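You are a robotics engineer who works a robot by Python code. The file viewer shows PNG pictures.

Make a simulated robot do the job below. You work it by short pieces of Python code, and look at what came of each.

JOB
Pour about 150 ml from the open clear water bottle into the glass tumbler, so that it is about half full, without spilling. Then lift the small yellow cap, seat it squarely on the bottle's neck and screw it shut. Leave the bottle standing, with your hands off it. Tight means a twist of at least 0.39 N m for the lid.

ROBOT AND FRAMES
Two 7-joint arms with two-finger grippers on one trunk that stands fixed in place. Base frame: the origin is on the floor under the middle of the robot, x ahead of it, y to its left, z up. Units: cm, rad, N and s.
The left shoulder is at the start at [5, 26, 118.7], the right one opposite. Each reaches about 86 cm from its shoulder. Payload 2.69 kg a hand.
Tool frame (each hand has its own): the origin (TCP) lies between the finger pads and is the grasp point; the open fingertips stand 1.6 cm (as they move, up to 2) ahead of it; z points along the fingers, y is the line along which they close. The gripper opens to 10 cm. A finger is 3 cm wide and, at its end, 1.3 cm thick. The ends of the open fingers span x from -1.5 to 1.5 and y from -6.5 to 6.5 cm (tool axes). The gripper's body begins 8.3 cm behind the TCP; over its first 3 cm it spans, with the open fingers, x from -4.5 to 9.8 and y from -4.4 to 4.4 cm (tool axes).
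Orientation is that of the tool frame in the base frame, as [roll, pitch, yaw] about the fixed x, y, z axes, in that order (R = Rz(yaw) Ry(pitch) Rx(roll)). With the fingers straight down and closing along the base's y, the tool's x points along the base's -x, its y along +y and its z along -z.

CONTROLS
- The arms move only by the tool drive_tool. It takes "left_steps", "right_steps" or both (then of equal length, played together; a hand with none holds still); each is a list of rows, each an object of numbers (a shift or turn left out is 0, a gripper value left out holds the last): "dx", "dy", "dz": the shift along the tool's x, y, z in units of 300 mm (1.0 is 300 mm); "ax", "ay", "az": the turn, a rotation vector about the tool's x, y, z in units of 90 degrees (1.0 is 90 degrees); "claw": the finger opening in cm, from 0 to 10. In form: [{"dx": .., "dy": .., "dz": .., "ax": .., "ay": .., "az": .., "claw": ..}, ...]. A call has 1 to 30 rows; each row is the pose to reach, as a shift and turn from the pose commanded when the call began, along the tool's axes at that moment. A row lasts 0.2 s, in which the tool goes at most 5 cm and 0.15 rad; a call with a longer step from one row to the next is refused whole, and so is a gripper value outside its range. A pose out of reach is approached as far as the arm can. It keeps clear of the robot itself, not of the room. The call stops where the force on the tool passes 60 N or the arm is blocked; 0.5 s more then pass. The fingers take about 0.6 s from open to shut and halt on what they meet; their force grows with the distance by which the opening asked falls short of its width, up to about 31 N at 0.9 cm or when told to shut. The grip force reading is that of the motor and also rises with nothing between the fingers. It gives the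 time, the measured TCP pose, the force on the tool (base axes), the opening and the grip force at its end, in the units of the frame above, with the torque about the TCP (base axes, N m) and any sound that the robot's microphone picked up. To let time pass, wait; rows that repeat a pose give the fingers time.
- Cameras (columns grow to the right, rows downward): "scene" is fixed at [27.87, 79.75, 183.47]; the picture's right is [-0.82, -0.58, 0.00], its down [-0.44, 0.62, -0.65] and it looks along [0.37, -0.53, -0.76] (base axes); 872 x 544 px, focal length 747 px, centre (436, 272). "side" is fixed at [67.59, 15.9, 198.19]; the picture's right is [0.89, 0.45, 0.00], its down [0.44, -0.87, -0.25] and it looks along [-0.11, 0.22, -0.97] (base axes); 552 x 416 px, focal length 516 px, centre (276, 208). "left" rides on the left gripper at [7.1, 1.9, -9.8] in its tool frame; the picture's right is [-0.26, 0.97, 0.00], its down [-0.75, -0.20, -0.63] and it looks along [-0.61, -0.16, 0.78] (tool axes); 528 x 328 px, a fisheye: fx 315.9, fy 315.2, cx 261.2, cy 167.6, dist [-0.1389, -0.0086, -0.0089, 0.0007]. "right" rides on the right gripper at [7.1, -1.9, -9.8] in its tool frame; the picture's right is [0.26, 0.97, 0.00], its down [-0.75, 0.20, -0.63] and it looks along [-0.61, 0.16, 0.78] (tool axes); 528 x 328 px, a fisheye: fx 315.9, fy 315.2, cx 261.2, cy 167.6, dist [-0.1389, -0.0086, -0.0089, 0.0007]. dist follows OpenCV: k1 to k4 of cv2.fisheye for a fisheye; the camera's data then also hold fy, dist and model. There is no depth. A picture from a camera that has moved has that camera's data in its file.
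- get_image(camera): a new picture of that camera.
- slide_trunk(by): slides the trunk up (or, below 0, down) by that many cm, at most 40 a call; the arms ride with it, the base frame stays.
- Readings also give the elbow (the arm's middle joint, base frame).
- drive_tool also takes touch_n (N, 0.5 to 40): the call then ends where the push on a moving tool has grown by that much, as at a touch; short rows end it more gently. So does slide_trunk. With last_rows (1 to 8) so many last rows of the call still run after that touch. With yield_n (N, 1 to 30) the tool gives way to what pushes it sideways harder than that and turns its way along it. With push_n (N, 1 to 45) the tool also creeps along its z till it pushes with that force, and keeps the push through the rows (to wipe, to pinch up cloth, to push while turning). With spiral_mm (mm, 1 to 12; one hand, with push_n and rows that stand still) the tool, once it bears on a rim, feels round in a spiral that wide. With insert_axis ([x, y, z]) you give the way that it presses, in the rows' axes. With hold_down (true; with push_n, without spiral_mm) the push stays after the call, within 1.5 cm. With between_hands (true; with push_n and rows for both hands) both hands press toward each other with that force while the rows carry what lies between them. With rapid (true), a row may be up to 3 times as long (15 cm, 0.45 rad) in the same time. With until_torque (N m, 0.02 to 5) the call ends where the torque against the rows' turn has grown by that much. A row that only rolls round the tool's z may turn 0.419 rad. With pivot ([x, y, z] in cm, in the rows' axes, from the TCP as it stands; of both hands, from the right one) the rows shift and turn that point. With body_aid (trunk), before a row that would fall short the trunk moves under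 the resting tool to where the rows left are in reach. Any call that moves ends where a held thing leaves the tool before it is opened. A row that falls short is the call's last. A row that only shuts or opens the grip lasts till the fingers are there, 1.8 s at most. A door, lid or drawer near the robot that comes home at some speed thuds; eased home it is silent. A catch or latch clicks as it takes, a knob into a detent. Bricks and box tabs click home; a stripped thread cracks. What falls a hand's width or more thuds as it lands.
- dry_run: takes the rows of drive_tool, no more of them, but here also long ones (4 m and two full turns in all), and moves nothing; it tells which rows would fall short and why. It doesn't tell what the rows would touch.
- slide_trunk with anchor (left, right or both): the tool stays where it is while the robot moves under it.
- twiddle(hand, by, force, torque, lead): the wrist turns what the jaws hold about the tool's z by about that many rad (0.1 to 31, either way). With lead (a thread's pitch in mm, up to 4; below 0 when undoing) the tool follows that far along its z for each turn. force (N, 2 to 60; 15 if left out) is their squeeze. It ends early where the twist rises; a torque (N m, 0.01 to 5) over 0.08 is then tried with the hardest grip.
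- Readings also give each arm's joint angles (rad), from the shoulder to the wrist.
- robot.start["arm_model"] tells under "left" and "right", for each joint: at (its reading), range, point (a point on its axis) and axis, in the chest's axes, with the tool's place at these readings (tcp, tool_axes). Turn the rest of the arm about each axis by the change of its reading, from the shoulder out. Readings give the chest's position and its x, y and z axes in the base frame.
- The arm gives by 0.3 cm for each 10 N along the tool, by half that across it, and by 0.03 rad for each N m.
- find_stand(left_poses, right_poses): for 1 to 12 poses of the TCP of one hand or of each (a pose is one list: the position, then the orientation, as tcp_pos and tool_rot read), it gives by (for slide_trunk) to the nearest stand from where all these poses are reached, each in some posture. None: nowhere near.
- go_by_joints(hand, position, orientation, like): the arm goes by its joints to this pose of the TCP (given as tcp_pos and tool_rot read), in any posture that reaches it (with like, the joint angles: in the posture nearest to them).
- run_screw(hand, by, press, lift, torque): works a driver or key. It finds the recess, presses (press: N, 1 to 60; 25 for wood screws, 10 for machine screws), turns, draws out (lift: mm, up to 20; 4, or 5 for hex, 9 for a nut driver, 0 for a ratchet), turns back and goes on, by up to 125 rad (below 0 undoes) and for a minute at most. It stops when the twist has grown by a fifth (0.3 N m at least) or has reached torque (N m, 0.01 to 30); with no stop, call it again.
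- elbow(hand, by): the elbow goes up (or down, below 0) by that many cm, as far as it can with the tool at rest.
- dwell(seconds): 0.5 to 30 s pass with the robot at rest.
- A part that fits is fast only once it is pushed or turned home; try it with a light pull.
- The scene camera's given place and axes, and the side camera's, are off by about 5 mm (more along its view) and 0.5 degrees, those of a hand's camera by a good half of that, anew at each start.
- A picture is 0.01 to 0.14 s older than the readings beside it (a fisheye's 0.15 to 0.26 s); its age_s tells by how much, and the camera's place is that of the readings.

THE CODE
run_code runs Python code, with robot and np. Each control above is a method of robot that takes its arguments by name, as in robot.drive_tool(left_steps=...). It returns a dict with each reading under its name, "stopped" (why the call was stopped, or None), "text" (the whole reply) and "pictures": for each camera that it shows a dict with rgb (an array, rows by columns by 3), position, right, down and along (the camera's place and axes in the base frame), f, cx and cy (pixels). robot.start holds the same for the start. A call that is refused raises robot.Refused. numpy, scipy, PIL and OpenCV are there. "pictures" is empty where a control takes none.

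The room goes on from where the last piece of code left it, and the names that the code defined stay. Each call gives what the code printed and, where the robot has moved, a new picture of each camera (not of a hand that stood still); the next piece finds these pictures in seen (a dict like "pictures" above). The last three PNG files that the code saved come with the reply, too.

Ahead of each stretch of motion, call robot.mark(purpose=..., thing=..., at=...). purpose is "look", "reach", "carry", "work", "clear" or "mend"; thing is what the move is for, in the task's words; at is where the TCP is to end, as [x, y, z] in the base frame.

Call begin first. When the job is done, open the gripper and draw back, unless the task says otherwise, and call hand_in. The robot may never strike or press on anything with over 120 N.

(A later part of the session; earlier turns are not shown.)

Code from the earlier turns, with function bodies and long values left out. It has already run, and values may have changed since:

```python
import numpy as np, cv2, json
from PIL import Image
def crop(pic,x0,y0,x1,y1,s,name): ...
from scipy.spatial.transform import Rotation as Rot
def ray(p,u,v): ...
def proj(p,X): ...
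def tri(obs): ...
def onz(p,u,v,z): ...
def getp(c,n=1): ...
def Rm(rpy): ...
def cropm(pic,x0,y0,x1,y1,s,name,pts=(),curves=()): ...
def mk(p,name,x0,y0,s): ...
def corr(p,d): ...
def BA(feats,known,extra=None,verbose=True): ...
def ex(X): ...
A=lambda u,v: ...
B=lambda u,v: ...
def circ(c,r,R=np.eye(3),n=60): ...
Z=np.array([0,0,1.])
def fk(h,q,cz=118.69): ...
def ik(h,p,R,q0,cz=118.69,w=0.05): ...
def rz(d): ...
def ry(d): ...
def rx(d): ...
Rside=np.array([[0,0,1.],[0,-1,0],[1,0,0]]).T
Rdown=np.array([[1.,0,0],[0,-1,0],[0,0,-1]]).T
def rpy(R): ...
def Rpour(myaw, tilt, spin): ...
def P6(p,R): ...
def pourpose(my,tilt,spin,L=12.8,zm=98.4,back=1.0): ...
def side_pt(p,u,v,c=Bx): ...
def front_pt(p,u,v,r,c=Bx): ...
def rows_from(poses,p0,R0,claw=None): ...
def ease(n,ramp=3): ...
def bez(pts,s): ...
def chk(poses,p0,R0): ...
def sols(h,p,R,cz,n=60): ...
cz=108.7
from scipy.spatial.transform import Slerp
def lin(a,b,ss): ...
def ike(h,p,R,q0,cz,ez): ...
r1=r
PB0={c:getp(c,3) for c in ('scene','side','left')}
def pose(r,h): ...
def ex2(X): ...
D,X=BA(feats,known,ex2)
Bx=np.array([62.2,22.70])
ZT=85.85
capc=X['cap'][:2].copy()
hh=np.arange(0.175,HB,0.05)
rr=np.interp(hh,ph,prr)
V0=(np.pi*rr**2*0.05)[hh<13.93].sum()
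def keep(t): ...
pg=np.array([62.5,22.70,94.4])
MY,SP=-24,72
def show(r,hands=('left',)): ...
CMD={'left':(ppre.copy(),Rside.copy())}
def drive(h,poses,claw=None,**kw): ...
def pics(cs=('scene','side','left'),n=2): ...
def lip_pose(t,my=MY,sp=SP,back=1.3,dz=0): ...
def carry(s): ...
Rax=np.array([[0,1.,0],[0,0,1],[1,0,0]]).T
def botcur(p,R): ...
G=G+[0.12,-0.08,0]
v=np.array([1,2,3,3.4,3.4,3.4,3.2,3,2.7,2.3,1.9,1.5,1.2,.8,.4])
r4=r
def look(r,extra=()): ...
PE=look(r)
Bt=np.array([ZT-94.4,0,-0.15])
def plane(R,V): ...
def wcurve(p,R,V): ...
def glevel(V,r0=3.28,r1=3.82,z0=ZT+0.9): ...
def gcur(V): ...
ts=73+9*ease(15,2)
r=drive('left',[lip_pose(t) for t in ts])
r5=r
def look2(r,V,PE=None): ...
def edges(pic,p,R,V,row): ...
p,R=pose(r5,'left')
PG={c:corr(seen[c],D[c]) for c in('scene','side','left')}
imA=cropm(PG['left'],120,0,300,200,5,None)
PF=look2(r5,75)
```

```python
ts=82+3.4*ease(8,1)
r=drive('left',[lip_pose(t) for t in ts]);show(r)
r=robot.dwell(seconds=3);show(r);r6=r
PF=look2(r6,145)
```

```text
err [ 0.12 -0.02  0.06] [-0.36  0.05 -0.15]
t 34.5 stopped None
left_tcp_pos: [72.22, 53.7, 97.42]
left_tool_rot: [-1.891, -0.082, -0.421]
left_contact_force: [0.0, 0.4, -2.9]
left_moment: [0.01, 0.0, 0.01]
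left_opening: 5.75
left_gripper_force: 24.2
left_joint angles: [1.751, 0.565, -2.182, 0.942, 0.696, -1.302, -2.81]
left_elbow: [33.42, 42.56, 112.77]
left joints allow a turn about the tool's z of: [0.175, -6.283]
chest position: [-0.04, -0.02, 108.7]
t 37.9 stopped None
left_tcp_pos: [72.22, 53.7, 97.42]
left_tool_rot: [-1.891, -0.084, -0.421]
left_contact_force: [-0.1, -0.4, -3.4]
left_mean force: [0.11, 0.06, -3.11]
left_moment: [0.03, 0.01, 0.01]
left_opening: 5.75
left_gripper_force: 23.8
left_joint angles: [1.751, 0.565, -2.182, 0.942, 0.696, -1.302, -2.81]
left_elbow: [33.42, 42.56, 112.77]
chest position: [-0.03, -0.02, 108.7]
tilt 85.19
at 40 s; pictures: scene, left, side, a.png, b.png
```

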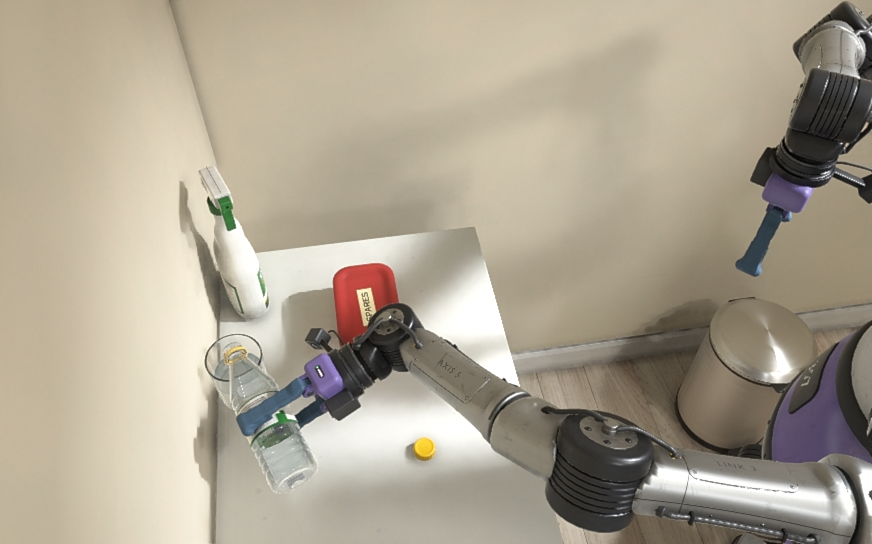

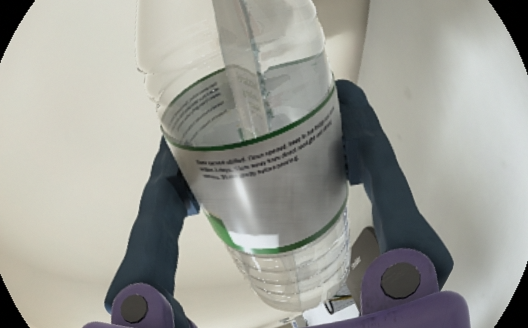

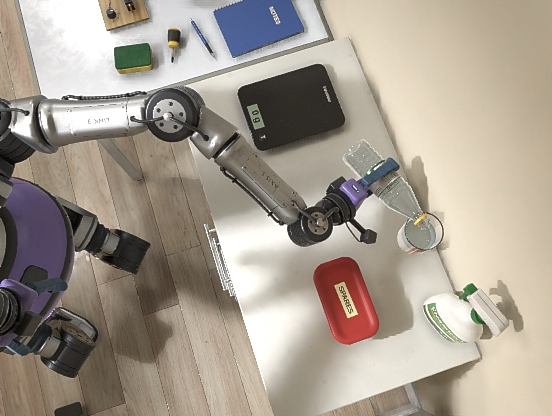

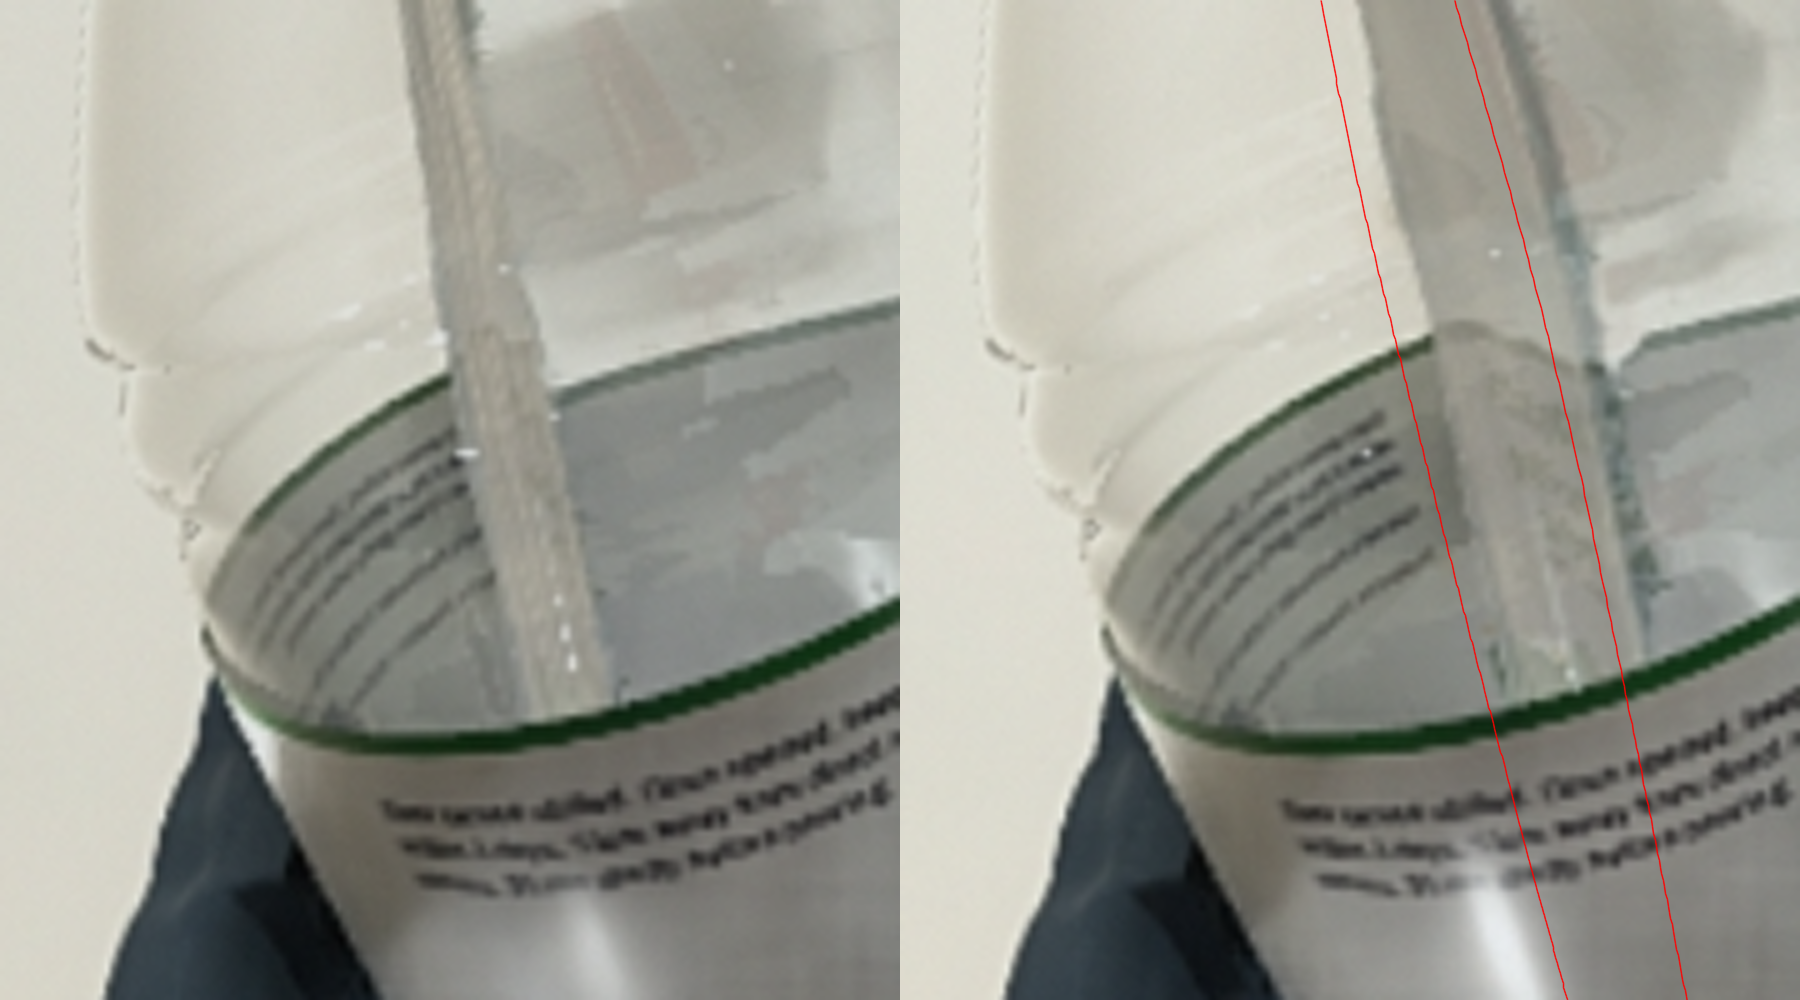

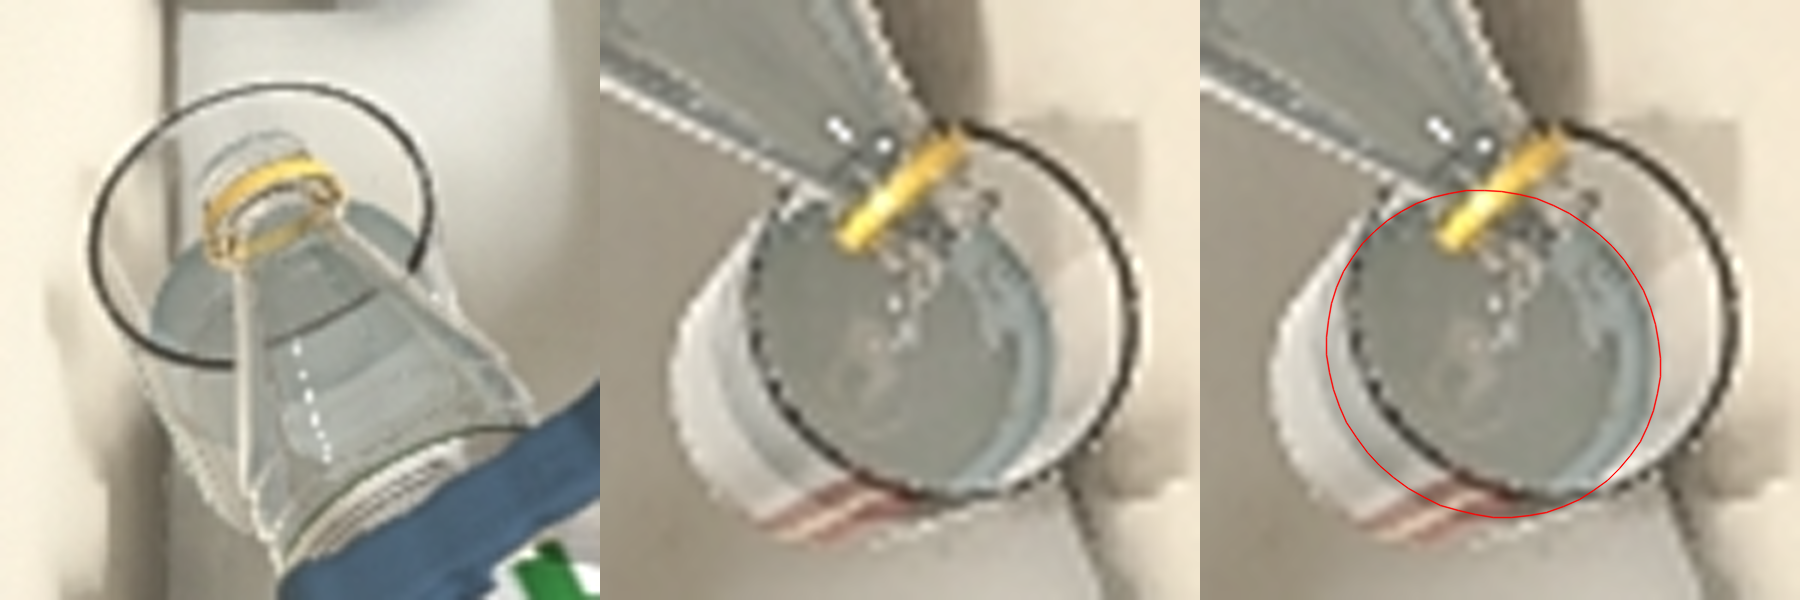

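```python
def camM(p): return np.stack([p['right'],p['down'],p['along']],1)
p_,R_=pose(r1,'left');c_=corr(PB0['left'],D['left']);RC=R_.T@camM(c_);TC=R_.T@(c_['position']-p_)
def tcp_of(pic):
    R=camM(pic)@RC.T;R=Rot.from_matrix(R).as_matrix();return pic['position']-R@TC,R
for nm,pp,rr_ in(('r4',PE,r4),('r5',PG,r5),('r6',PF,r6)):
    p,R=tcp_of(pp['left']);print(nm,p.round(2),pose(rr_,'left')[0],np.degrees(np.arccos(R[2,0])).round(2))
PH=pics(n=1);p,R=tcp_of(PH['left']);print(p,np.degrees(np.arccos(R[2,0])))
for V in range(120,190,10): print(V,[((np.array(edges(PH['left'],p,R,V,row))-120)*5).round().tolist() for row in(20,60)])
cropm(PH['left'],120,0,300,200,5,'a.png',curves=[wcurve(p,R,V0-150)])
a=cropm(PH['scene'],195,325,275,405,10,None);b=cropm(PH['scene'],195,325,275,405,10,None,curves=[gcur(120),gcur(150),circ(G,3.93)])
Image.fromarray(np.hstack([a,b])).save('b.png')
```

```text
r4 [72.42 53.88 94.94] [72.27 53.7  94.96] 72.74
r5 [72.11 53.85 96.53] [72.08 53.8  96.51] 81.71
r6 [72.2  53.75 97.17] [72.22 53.7  97.42] 85.21
[72.20295861 53.74609542 97.16805163] 85.20441030556151
120 [[442.0, 586.0], [487.0, 641.0]]
130 [[453.0, 606.0], [498.0, 660.0]]
140 [[464.0, 625.0], [509.0, 680.0]]
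150 [[476.0, 644.0], [519.0, 698.0]]
160 [[487.0, 663.0], [530.0, 717.0]]
170 [[498.0, 681.0], [541.0, 735.0]]
180 [[510.0, 700.0], [552.0, 754.0]]
at 45 s; pictures: a.png, b.png
```

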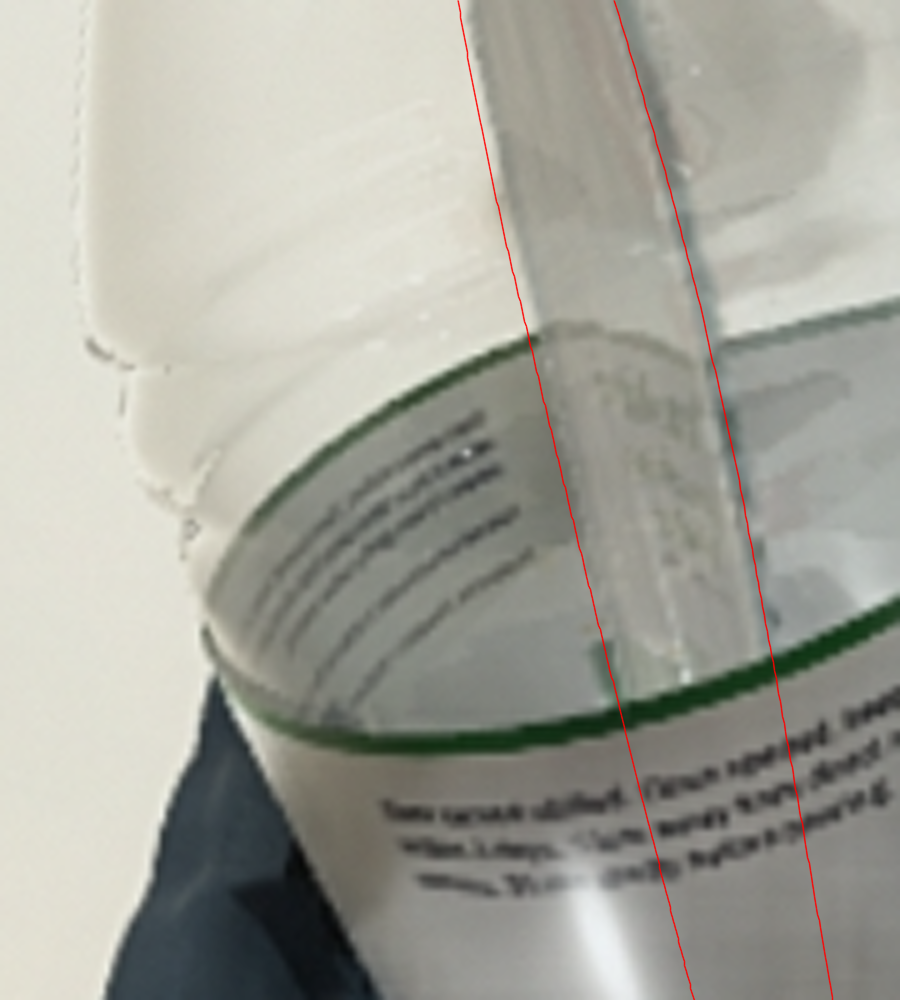

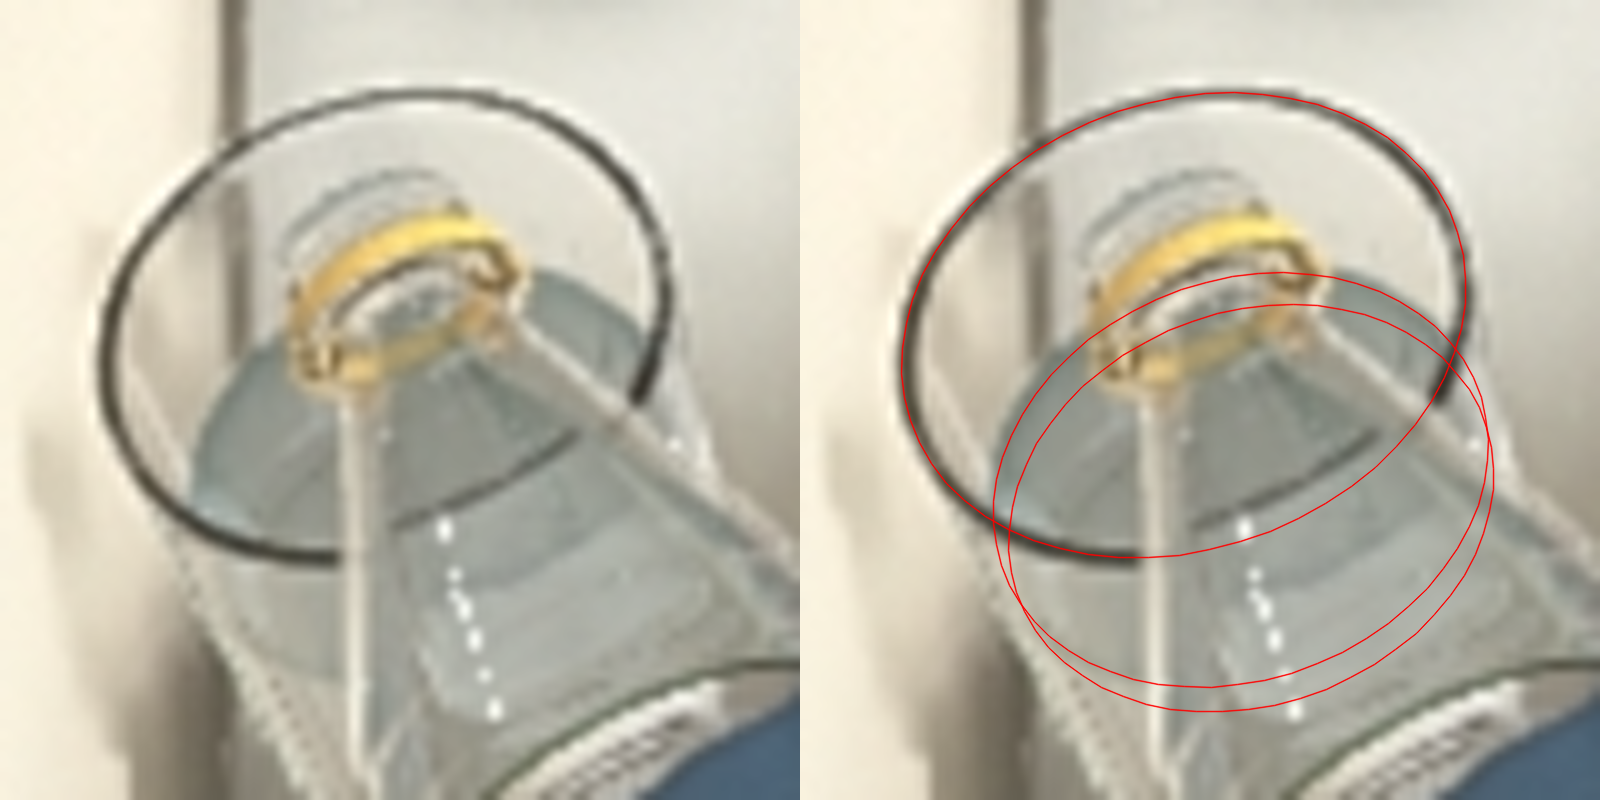

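```python
v=np.array([1.5,3,4.5,5.5,5.5,5.5,5.5,5,5,4.5]);ts=85.4-45.4*np.cumsum(v)/v.sum()
pe,Re=lip_pose(40);pd_=pg+[0,0,0.8]
def carry(s):
    k=np.clip((s-.08)/.92,0,1);tl=40*np.clip((s-.3)/.7,0,1)**1.3
    yaw=(MY+SP)*np.sin(k*np.pi/2)
    return bez([pd_,pg+[-1,0.5,14],np.array([62,47,105]),pe],s),Rpour(yaw-SP,tl,SP)
v=np.array([min(1,(i+1)/3,(19-i)/6) for i in range(19)]);ss=np.cumsum(v)/v.sum()
path=[lip_pose(t) for t in ts]+[carry(max(0,1-s)) for s in ss]
print(chk(path,*CMD['left']))
robot.mark(purpose='carry',thing='open clear water bottle, upright and back to its place',at=pg.tolist())
r=drive('left',path);show(r);r7=r
PI=pics(n=2)
a=cropm(PI['scene'],195,325,285,415,9,None);b=cropm(PI['scene'],195,325,285,415,9,None,curves=[gcur(150),gcur(0.1),circ(G,3.93)])
Image.fromarray(np.hstack([a,b])).save('b.png')
p,R=tcp_of(PI['left'])
cur=[circ(p+R@(Bt+[h,0,0]),rr_,R@Rax) for h,rr_ in[(0,2.7),(6.05,3.15),(11.05,3.15)]]
cropm(PI['left'],40,0,420,328,4,'a.png',curves=cur+[circ(G,3.93),gcur(150)])
```

```text
(np.float64(2.87), 0.09578213499406268)
err [ 0.02 -0.11 -0.06] [-0.05 -0.15  0.25]
t 52.1 stopped None
left_tcp_pos: [62.52, 22.59, 95.14]
left_tool_rot: [0.29, -1.568, 2.856]
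left_contact_force: [0.1, 0.8, -2.5]
left_moment: [0.02, 0.0, -0.02]
left_opening: 5.75
left_gripper_force: 24.6
left_joint angles: [1.623, 0.803, -2.07, 1.96, -0.323, -1.222, -1.101]
left_elbow: [29.25, 48.64, 109.14]
left joints allow a turn about the tool's z of: [2.269, -6.109]
chest position: [-0.04, -0.03, 108.77]
at 52 s; pictures: scene, left, side, b.png, a.png
```

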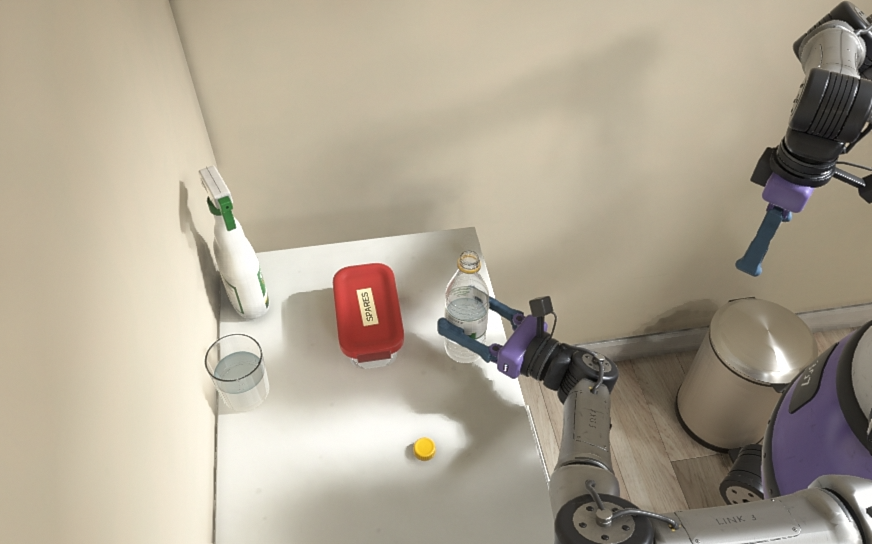

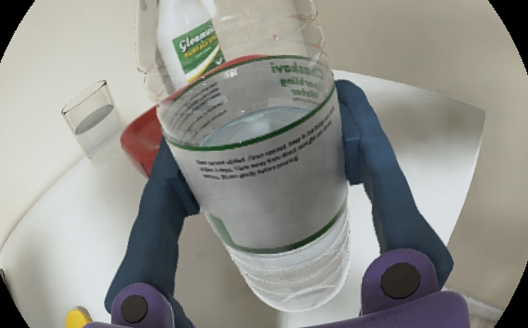

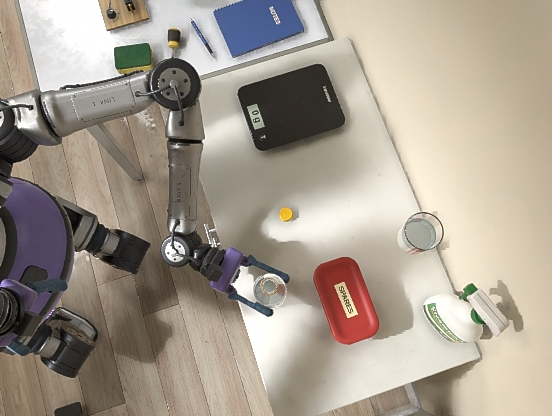

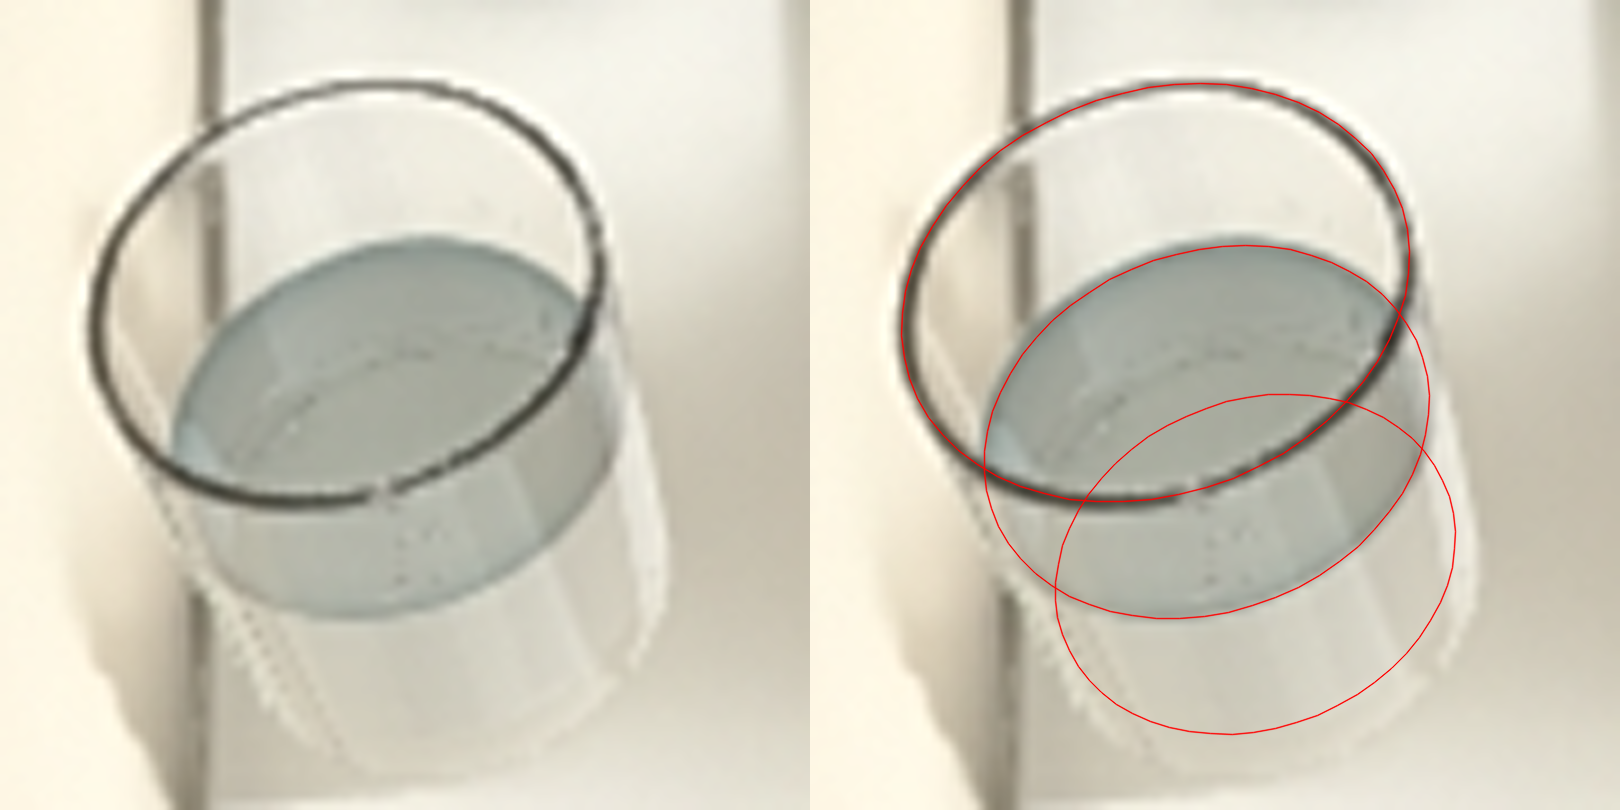

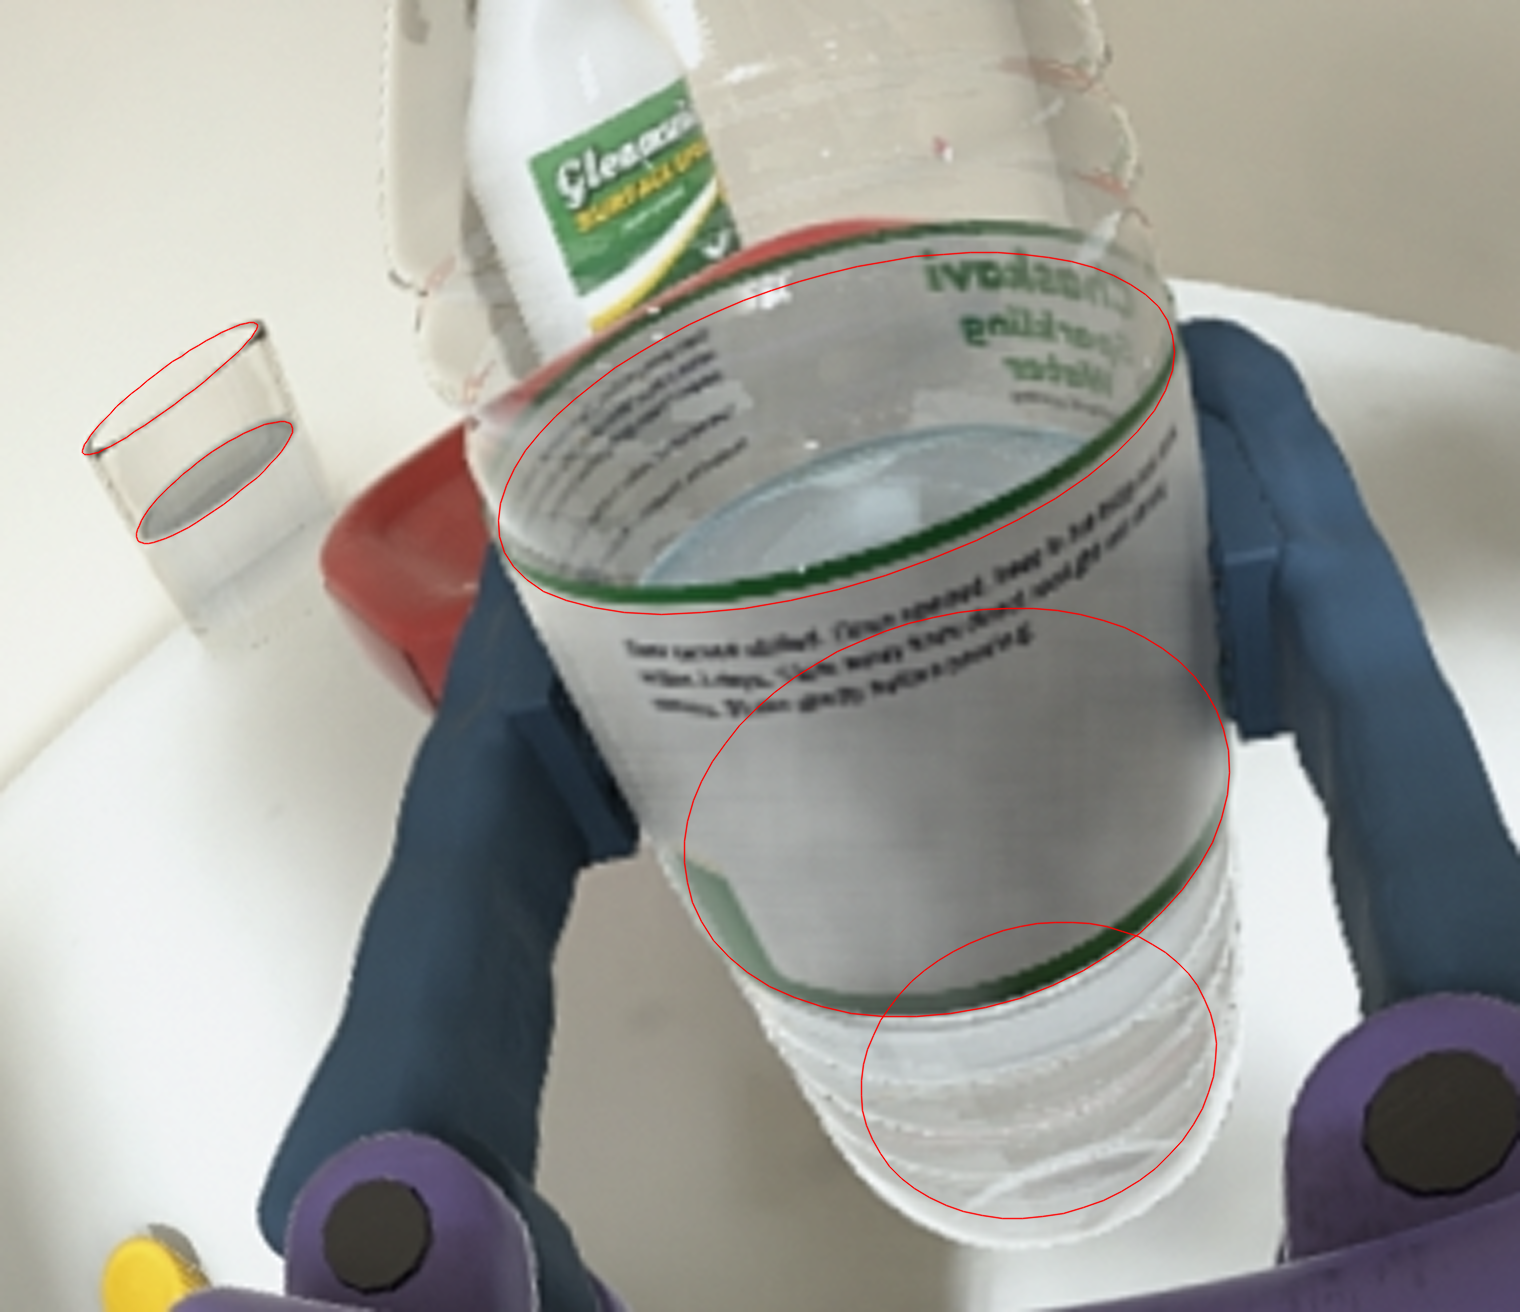

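```python
pset=pg+[0,0,-0.05]
Rpick=rz(125)@Rdown
pcap_hi=np.array([*capc,93.0])
ret=[(pset+[-d,0,0.02*d*d*0.3],Rside) for d in(0.8,2.4,4.6,7.0)]
pa=ret[-1][0]
def tocap(s):
    return bez([pa,pa+[-6,1,3],np.array([52,38,106]),np.array([*capc,101]),pcap_hi],s),Slerp([0,1],Rot.from_matrix([Rside,Rpick]))(min(1,s)).as_matrix()
v=np.array([min(1,(i+2)/3,(20-i)/3) for i in range(20)]);ss=np.cumsum(v)/v.sum()
pc=[tocap(s) for s in ss]
print(chk(ret+pc,pset,Rside))
print(robot.dry_run(left_steps=rows_from(ret+pc,*CMD['left']))['text'])
q=np.array(r7['left_joint angles'])
body=np.array([[sx,sy,z] for sx in(-1.5,1.5) for sy,z in((6.5,1.6),(-6.5,1.6),(5,1.6),(-5,1.6),(4,-2),(-4,-2))]+[[10,y,z] for y in(0,4.4) for z in(-8.3,-12)]+[[-7.5,0,-11],[-7.5,0,-16]])
for p,R in ret+pc:
    q,e=ik('left',p,R,q,cz);W=p+body@R.T
    print(p.round(1),q.round(2),round(e,2),'bottle clr',(np.linalg.norm(W[:,:2]-Bx,axis=1).min()-3.2).round(1),'minz',W[:,2].min().round(1))
```

```text
(np.float64(2.41), 0.13266344608469208)
every row is in reach
[61.7 22.7 94.4] [ 1.61  0.81 -2.08  1.98 -0.35 -1.24 -1.09] 0.0 bottle clr 1.5 minz 86.9
[60.1 22.7 94.4] [ 1.61  0.83 -2.09  2.03 -0.36 -1.28 -1.1 ] 0.0 bottle clr 1.8 minz 86.9
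[57.9 22.7 94.5] [ 1.61  0.86 -2.1   2.11 -0.37 -1.33 -1.12] 0.0 bottle clr 2.5 minz 87.0
[55.5 22.7 94.6] [ 1.6   0.89 -2.11  2.19 -0.39 -1.38 -1.14] 0.0 bottle clr 3.9 minz 87.1
[54.7 22.9 95.1] [ 1.6   0.88 -2.07  2.23 -0.31 -1.45 -1.13] 0.0 bottle clr 4.0 minz 88.0
[53.7 23.6 95.9] [ 1.6   0.88 -2.01  2.27 -0.18 -1.54 -1.1 ] 0.0 bottle clr 3.8 minz 89.5
[53.  24.6 96.8] [ 1.61  0.89 -1.95  2.3  -0.05 -1.62 -1.07] 0.0 bottle clr 3.4 minz 91.2
[52.6 25.8 97.7] [ 1.62  0.9  -1.88  2.32  0.08 -1.67 -1.03] 0.0 bottle clr 2.8 minz 93.0
[52.3 27.2 98.6] [ 1.64  0.92 -1.8   2.31  0.22 -1.71 -1.  ] 0.0 bottle clr 2.3 minz 94.6
[52.2 28.7 99.4] [ 1.65  0.93 -1.73  2.29  0.36 -1.74 -0.96] 0.0 bottle clr 2.3 minz 95.0
[ 52.3  30.2 100.1] [ 1.67  0.95 -1.67  2.26  0.49 -1.75 -0.93] 0.0 bottle clr 2.5 minz 95.4
[ 52.6  31.8 100.6] [ 1.68  0.97 -1.61  2.21  0.61 -1.77 -0.9 ] 0.0 bottle clr 3.3 minz 95.8
[ 52.9  33.2 101. ] [ 1.68  0.98 -1.56  2.15  0.72 -1.77 -0.88] 0.0 bottle clr 4.7 minz 96.0
[ 53.4  34.6 101.2] [ 1.68  0.98 -1.52  2.07  0.82 -1.78 -0.85] 0.0 bottle clr 6.2 minz 96.2
[ 53.9  35.8 101.1] [ 1.68  0.98 -1.48  1.99  0.92 -1.79 -0.83] 0.0 bottle clr 7.9 minz 96.2
[ 54.4  36.9 100.9] [ 1.68  0.98 -1.45  1.9   1.   -1.79 -0.8 ] 0.0 bottle clr 9.2 minz 96.1
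[ 55.   37.9 100.4] [ 1.66  0.97 -1.43  1.81  1.07 -1.8  -0.77] 0.0 bottle clr 7.8 minz 95.8
[55.6 38.6 99.6] [ 1.65  0.95 -1.41  1.72  1.15 -1.8  -0.74] 0.0 bottle clr 6.6 minz 95.4
[56.1 39.2 98.7] [ 1.63  0.94 -1.39  1.62  1.21 -1.8  -0.71] 0.0 bottle clr 5.9 minz 94.9
[56.5 39.7 97.5] [ 1.6   0.92 -1.37  1.53  1.28 -1.79 -0.68] 0.0 bottle clr 5.3 minz 94.2
[56.9 40.  96.2] [ 1.58  0.91 -1.35  1.45  1.34 -1.78 -0.64] 0.0 bottle clr 5.6 minz 93.4
[57.1 40.1 94.7] [ 1.54  0.9  -1.33  1.37  1.41 -1.77 -0.61] 0.0 bottle clr 6.6 minz 92.4
[57.2 40.2 93.6] [ 1.52  0.89 -1.32  1.32  1.45 -1.76 -0.58] 0.0 bottle clr 7.6 minz 91.8
[57.2 40.2 93. ] [ 1.51  0.89 -1.31  1.29  1.47 -1.76 -0.57] 0.0 bottle clr 8.1 minz 91.4
at 52 s; pictures: scene, side
```

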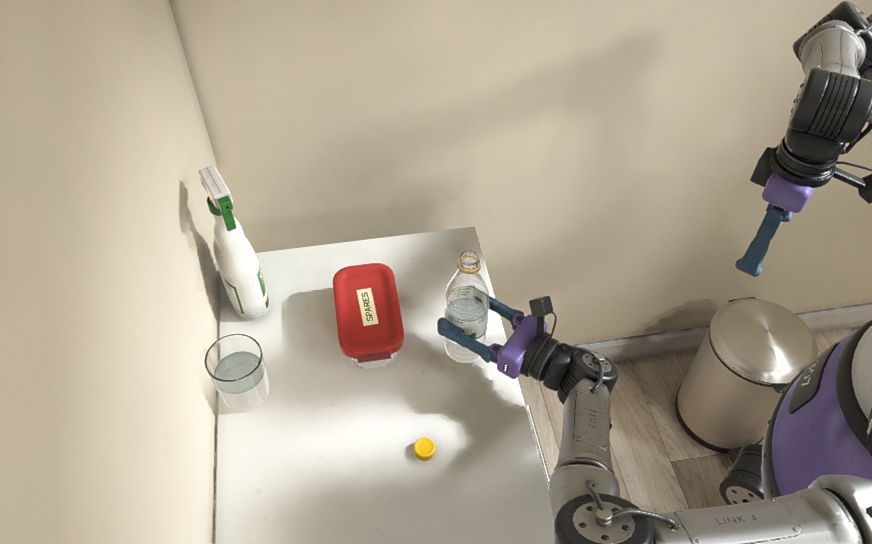

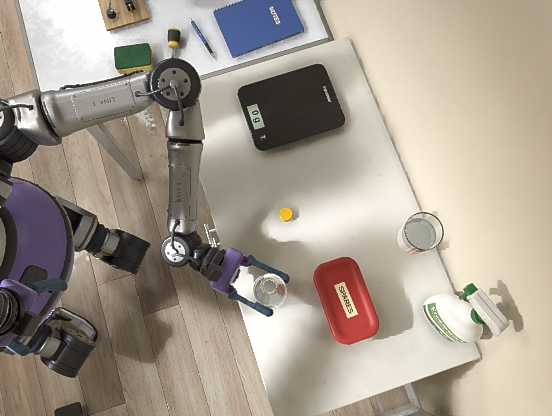

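```python
r=drive('left',[(pg+[0,0,z],Rside) for z in(0.45,0.15,-0.05)]);show(r)
ret=[(pset+[-d,0,0.006*d*d],Rside) for d in(1,3,5.5,7.8)]
pa=ret[-1][0];pc=[tocap(s) for s in ss]
robot.mark(purpose='clear',thing='open clear water bottle',at=pset.tolist())
r=drive('left',[(pset,Rside)],9.5);show(r)
assert r['left_opening']>9
robot.mark(purpose='reach',thing='small yellow cap',at=[*map(float,capc),88.0])
r=drive('left',ret+pc,[9.5]*6+[5.5]*18);show(r);r8=r
PJ0={c:getp(c,3) for c in('scene','side','left')};PJ={c:corr(PJ0[c],D[c]) for c in PJ0}
cur=[circ([*capc,87.15],1.45),circ([*capc,ZT],1.55)]
cropm(PJ['left'],150,0,400,230,6,'a.png',curves=cur)
cur=[circ([*Bx,z],rr_) for z,rr_ in[(105.75,1.6),(107,1.3)]]
a=cropm(PJ['scene'],445,245,495,295,14,None,curves=cur);b=cropm(PJ['side'],245,265,295,315,14,None,curves=cur)
Image.fromarray(np.hstack([a,b])).save('b.png')
```

```text
err [ 0.   -0.04 -0.04] [-0.01 -0.04 -0.03]
t 53.1 stopped None
left_tcp_pos: [62.5, 22.66, 94.31]
left_tool_rot: [0.301, -1.57, 2.84]
left_contact_force: [0.5, 1.4, -2.0]
left_moment: [0.02, -0.07, -0.01]
left_opening: 5.75
left_gripper_force: 24.1
left_joint angles: [1.604, 0.798, -2.072, 1.948, -0.342, -1.225, -1.087]
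left_elbow: [29.31, 48.53, 108.61]
left joints allow a turn about the tool's z of: [2.269, -6.109]
chest position: [-0.04, -0.03, 108.77]
err [ 0.01 -0.04 -0.02] [-0.03 -0.1   0.08]
t 53.8 stopped None
left_tcp_pos: [62.51, 22.66, 94.33]
left_tool_rot: [0.298, -1.569, 2.845]
left_contact_force: [-0.6, -0.4, 0.1]
left_mean force: [0.06, 0.06, -0.43]
left_moment: [0.01, 0.03, 0.01]
left_opening: 9.52
left_gripper_force: 0.1
left_joint angles: [1.604, 0.798, -2.072, 1.946, -0.342, -1.223, -1.087]
left_elbow: [29.31, 48.53, 108.61]
left joints allow a turn about the tool's z of: [2.269, -6.109]
chest position: [-0.06, -0.04, 108.77]
err [ 0.08  0.15 -0.14] [-0.05  0.07 -0.04]
t 59.0 stopped None
left_tcp_pos: [57.27, 40.31, 92.86]
left_tool_rot: [-3.14, 0.0, 2.181]
left_contact_force: [0.3, 0.4, 0.1]
left_moment: [0.01, -0.01, -0.02]
left_opening: 5.53
left_gripper_force: 0.0
left_joint angles: [1.506, 0.885, -1.306, 1.288, 1.47, -1.766, -0.572]
left_elbow: [27.22, 50.37, 107.47]
left joints allow a turn about the tool's z of: [2.443, -3.491]
chest position: [-0.1, 0.04, 108.37]
at 59 s; pictures: scene, left, side, a.png, b.png
```

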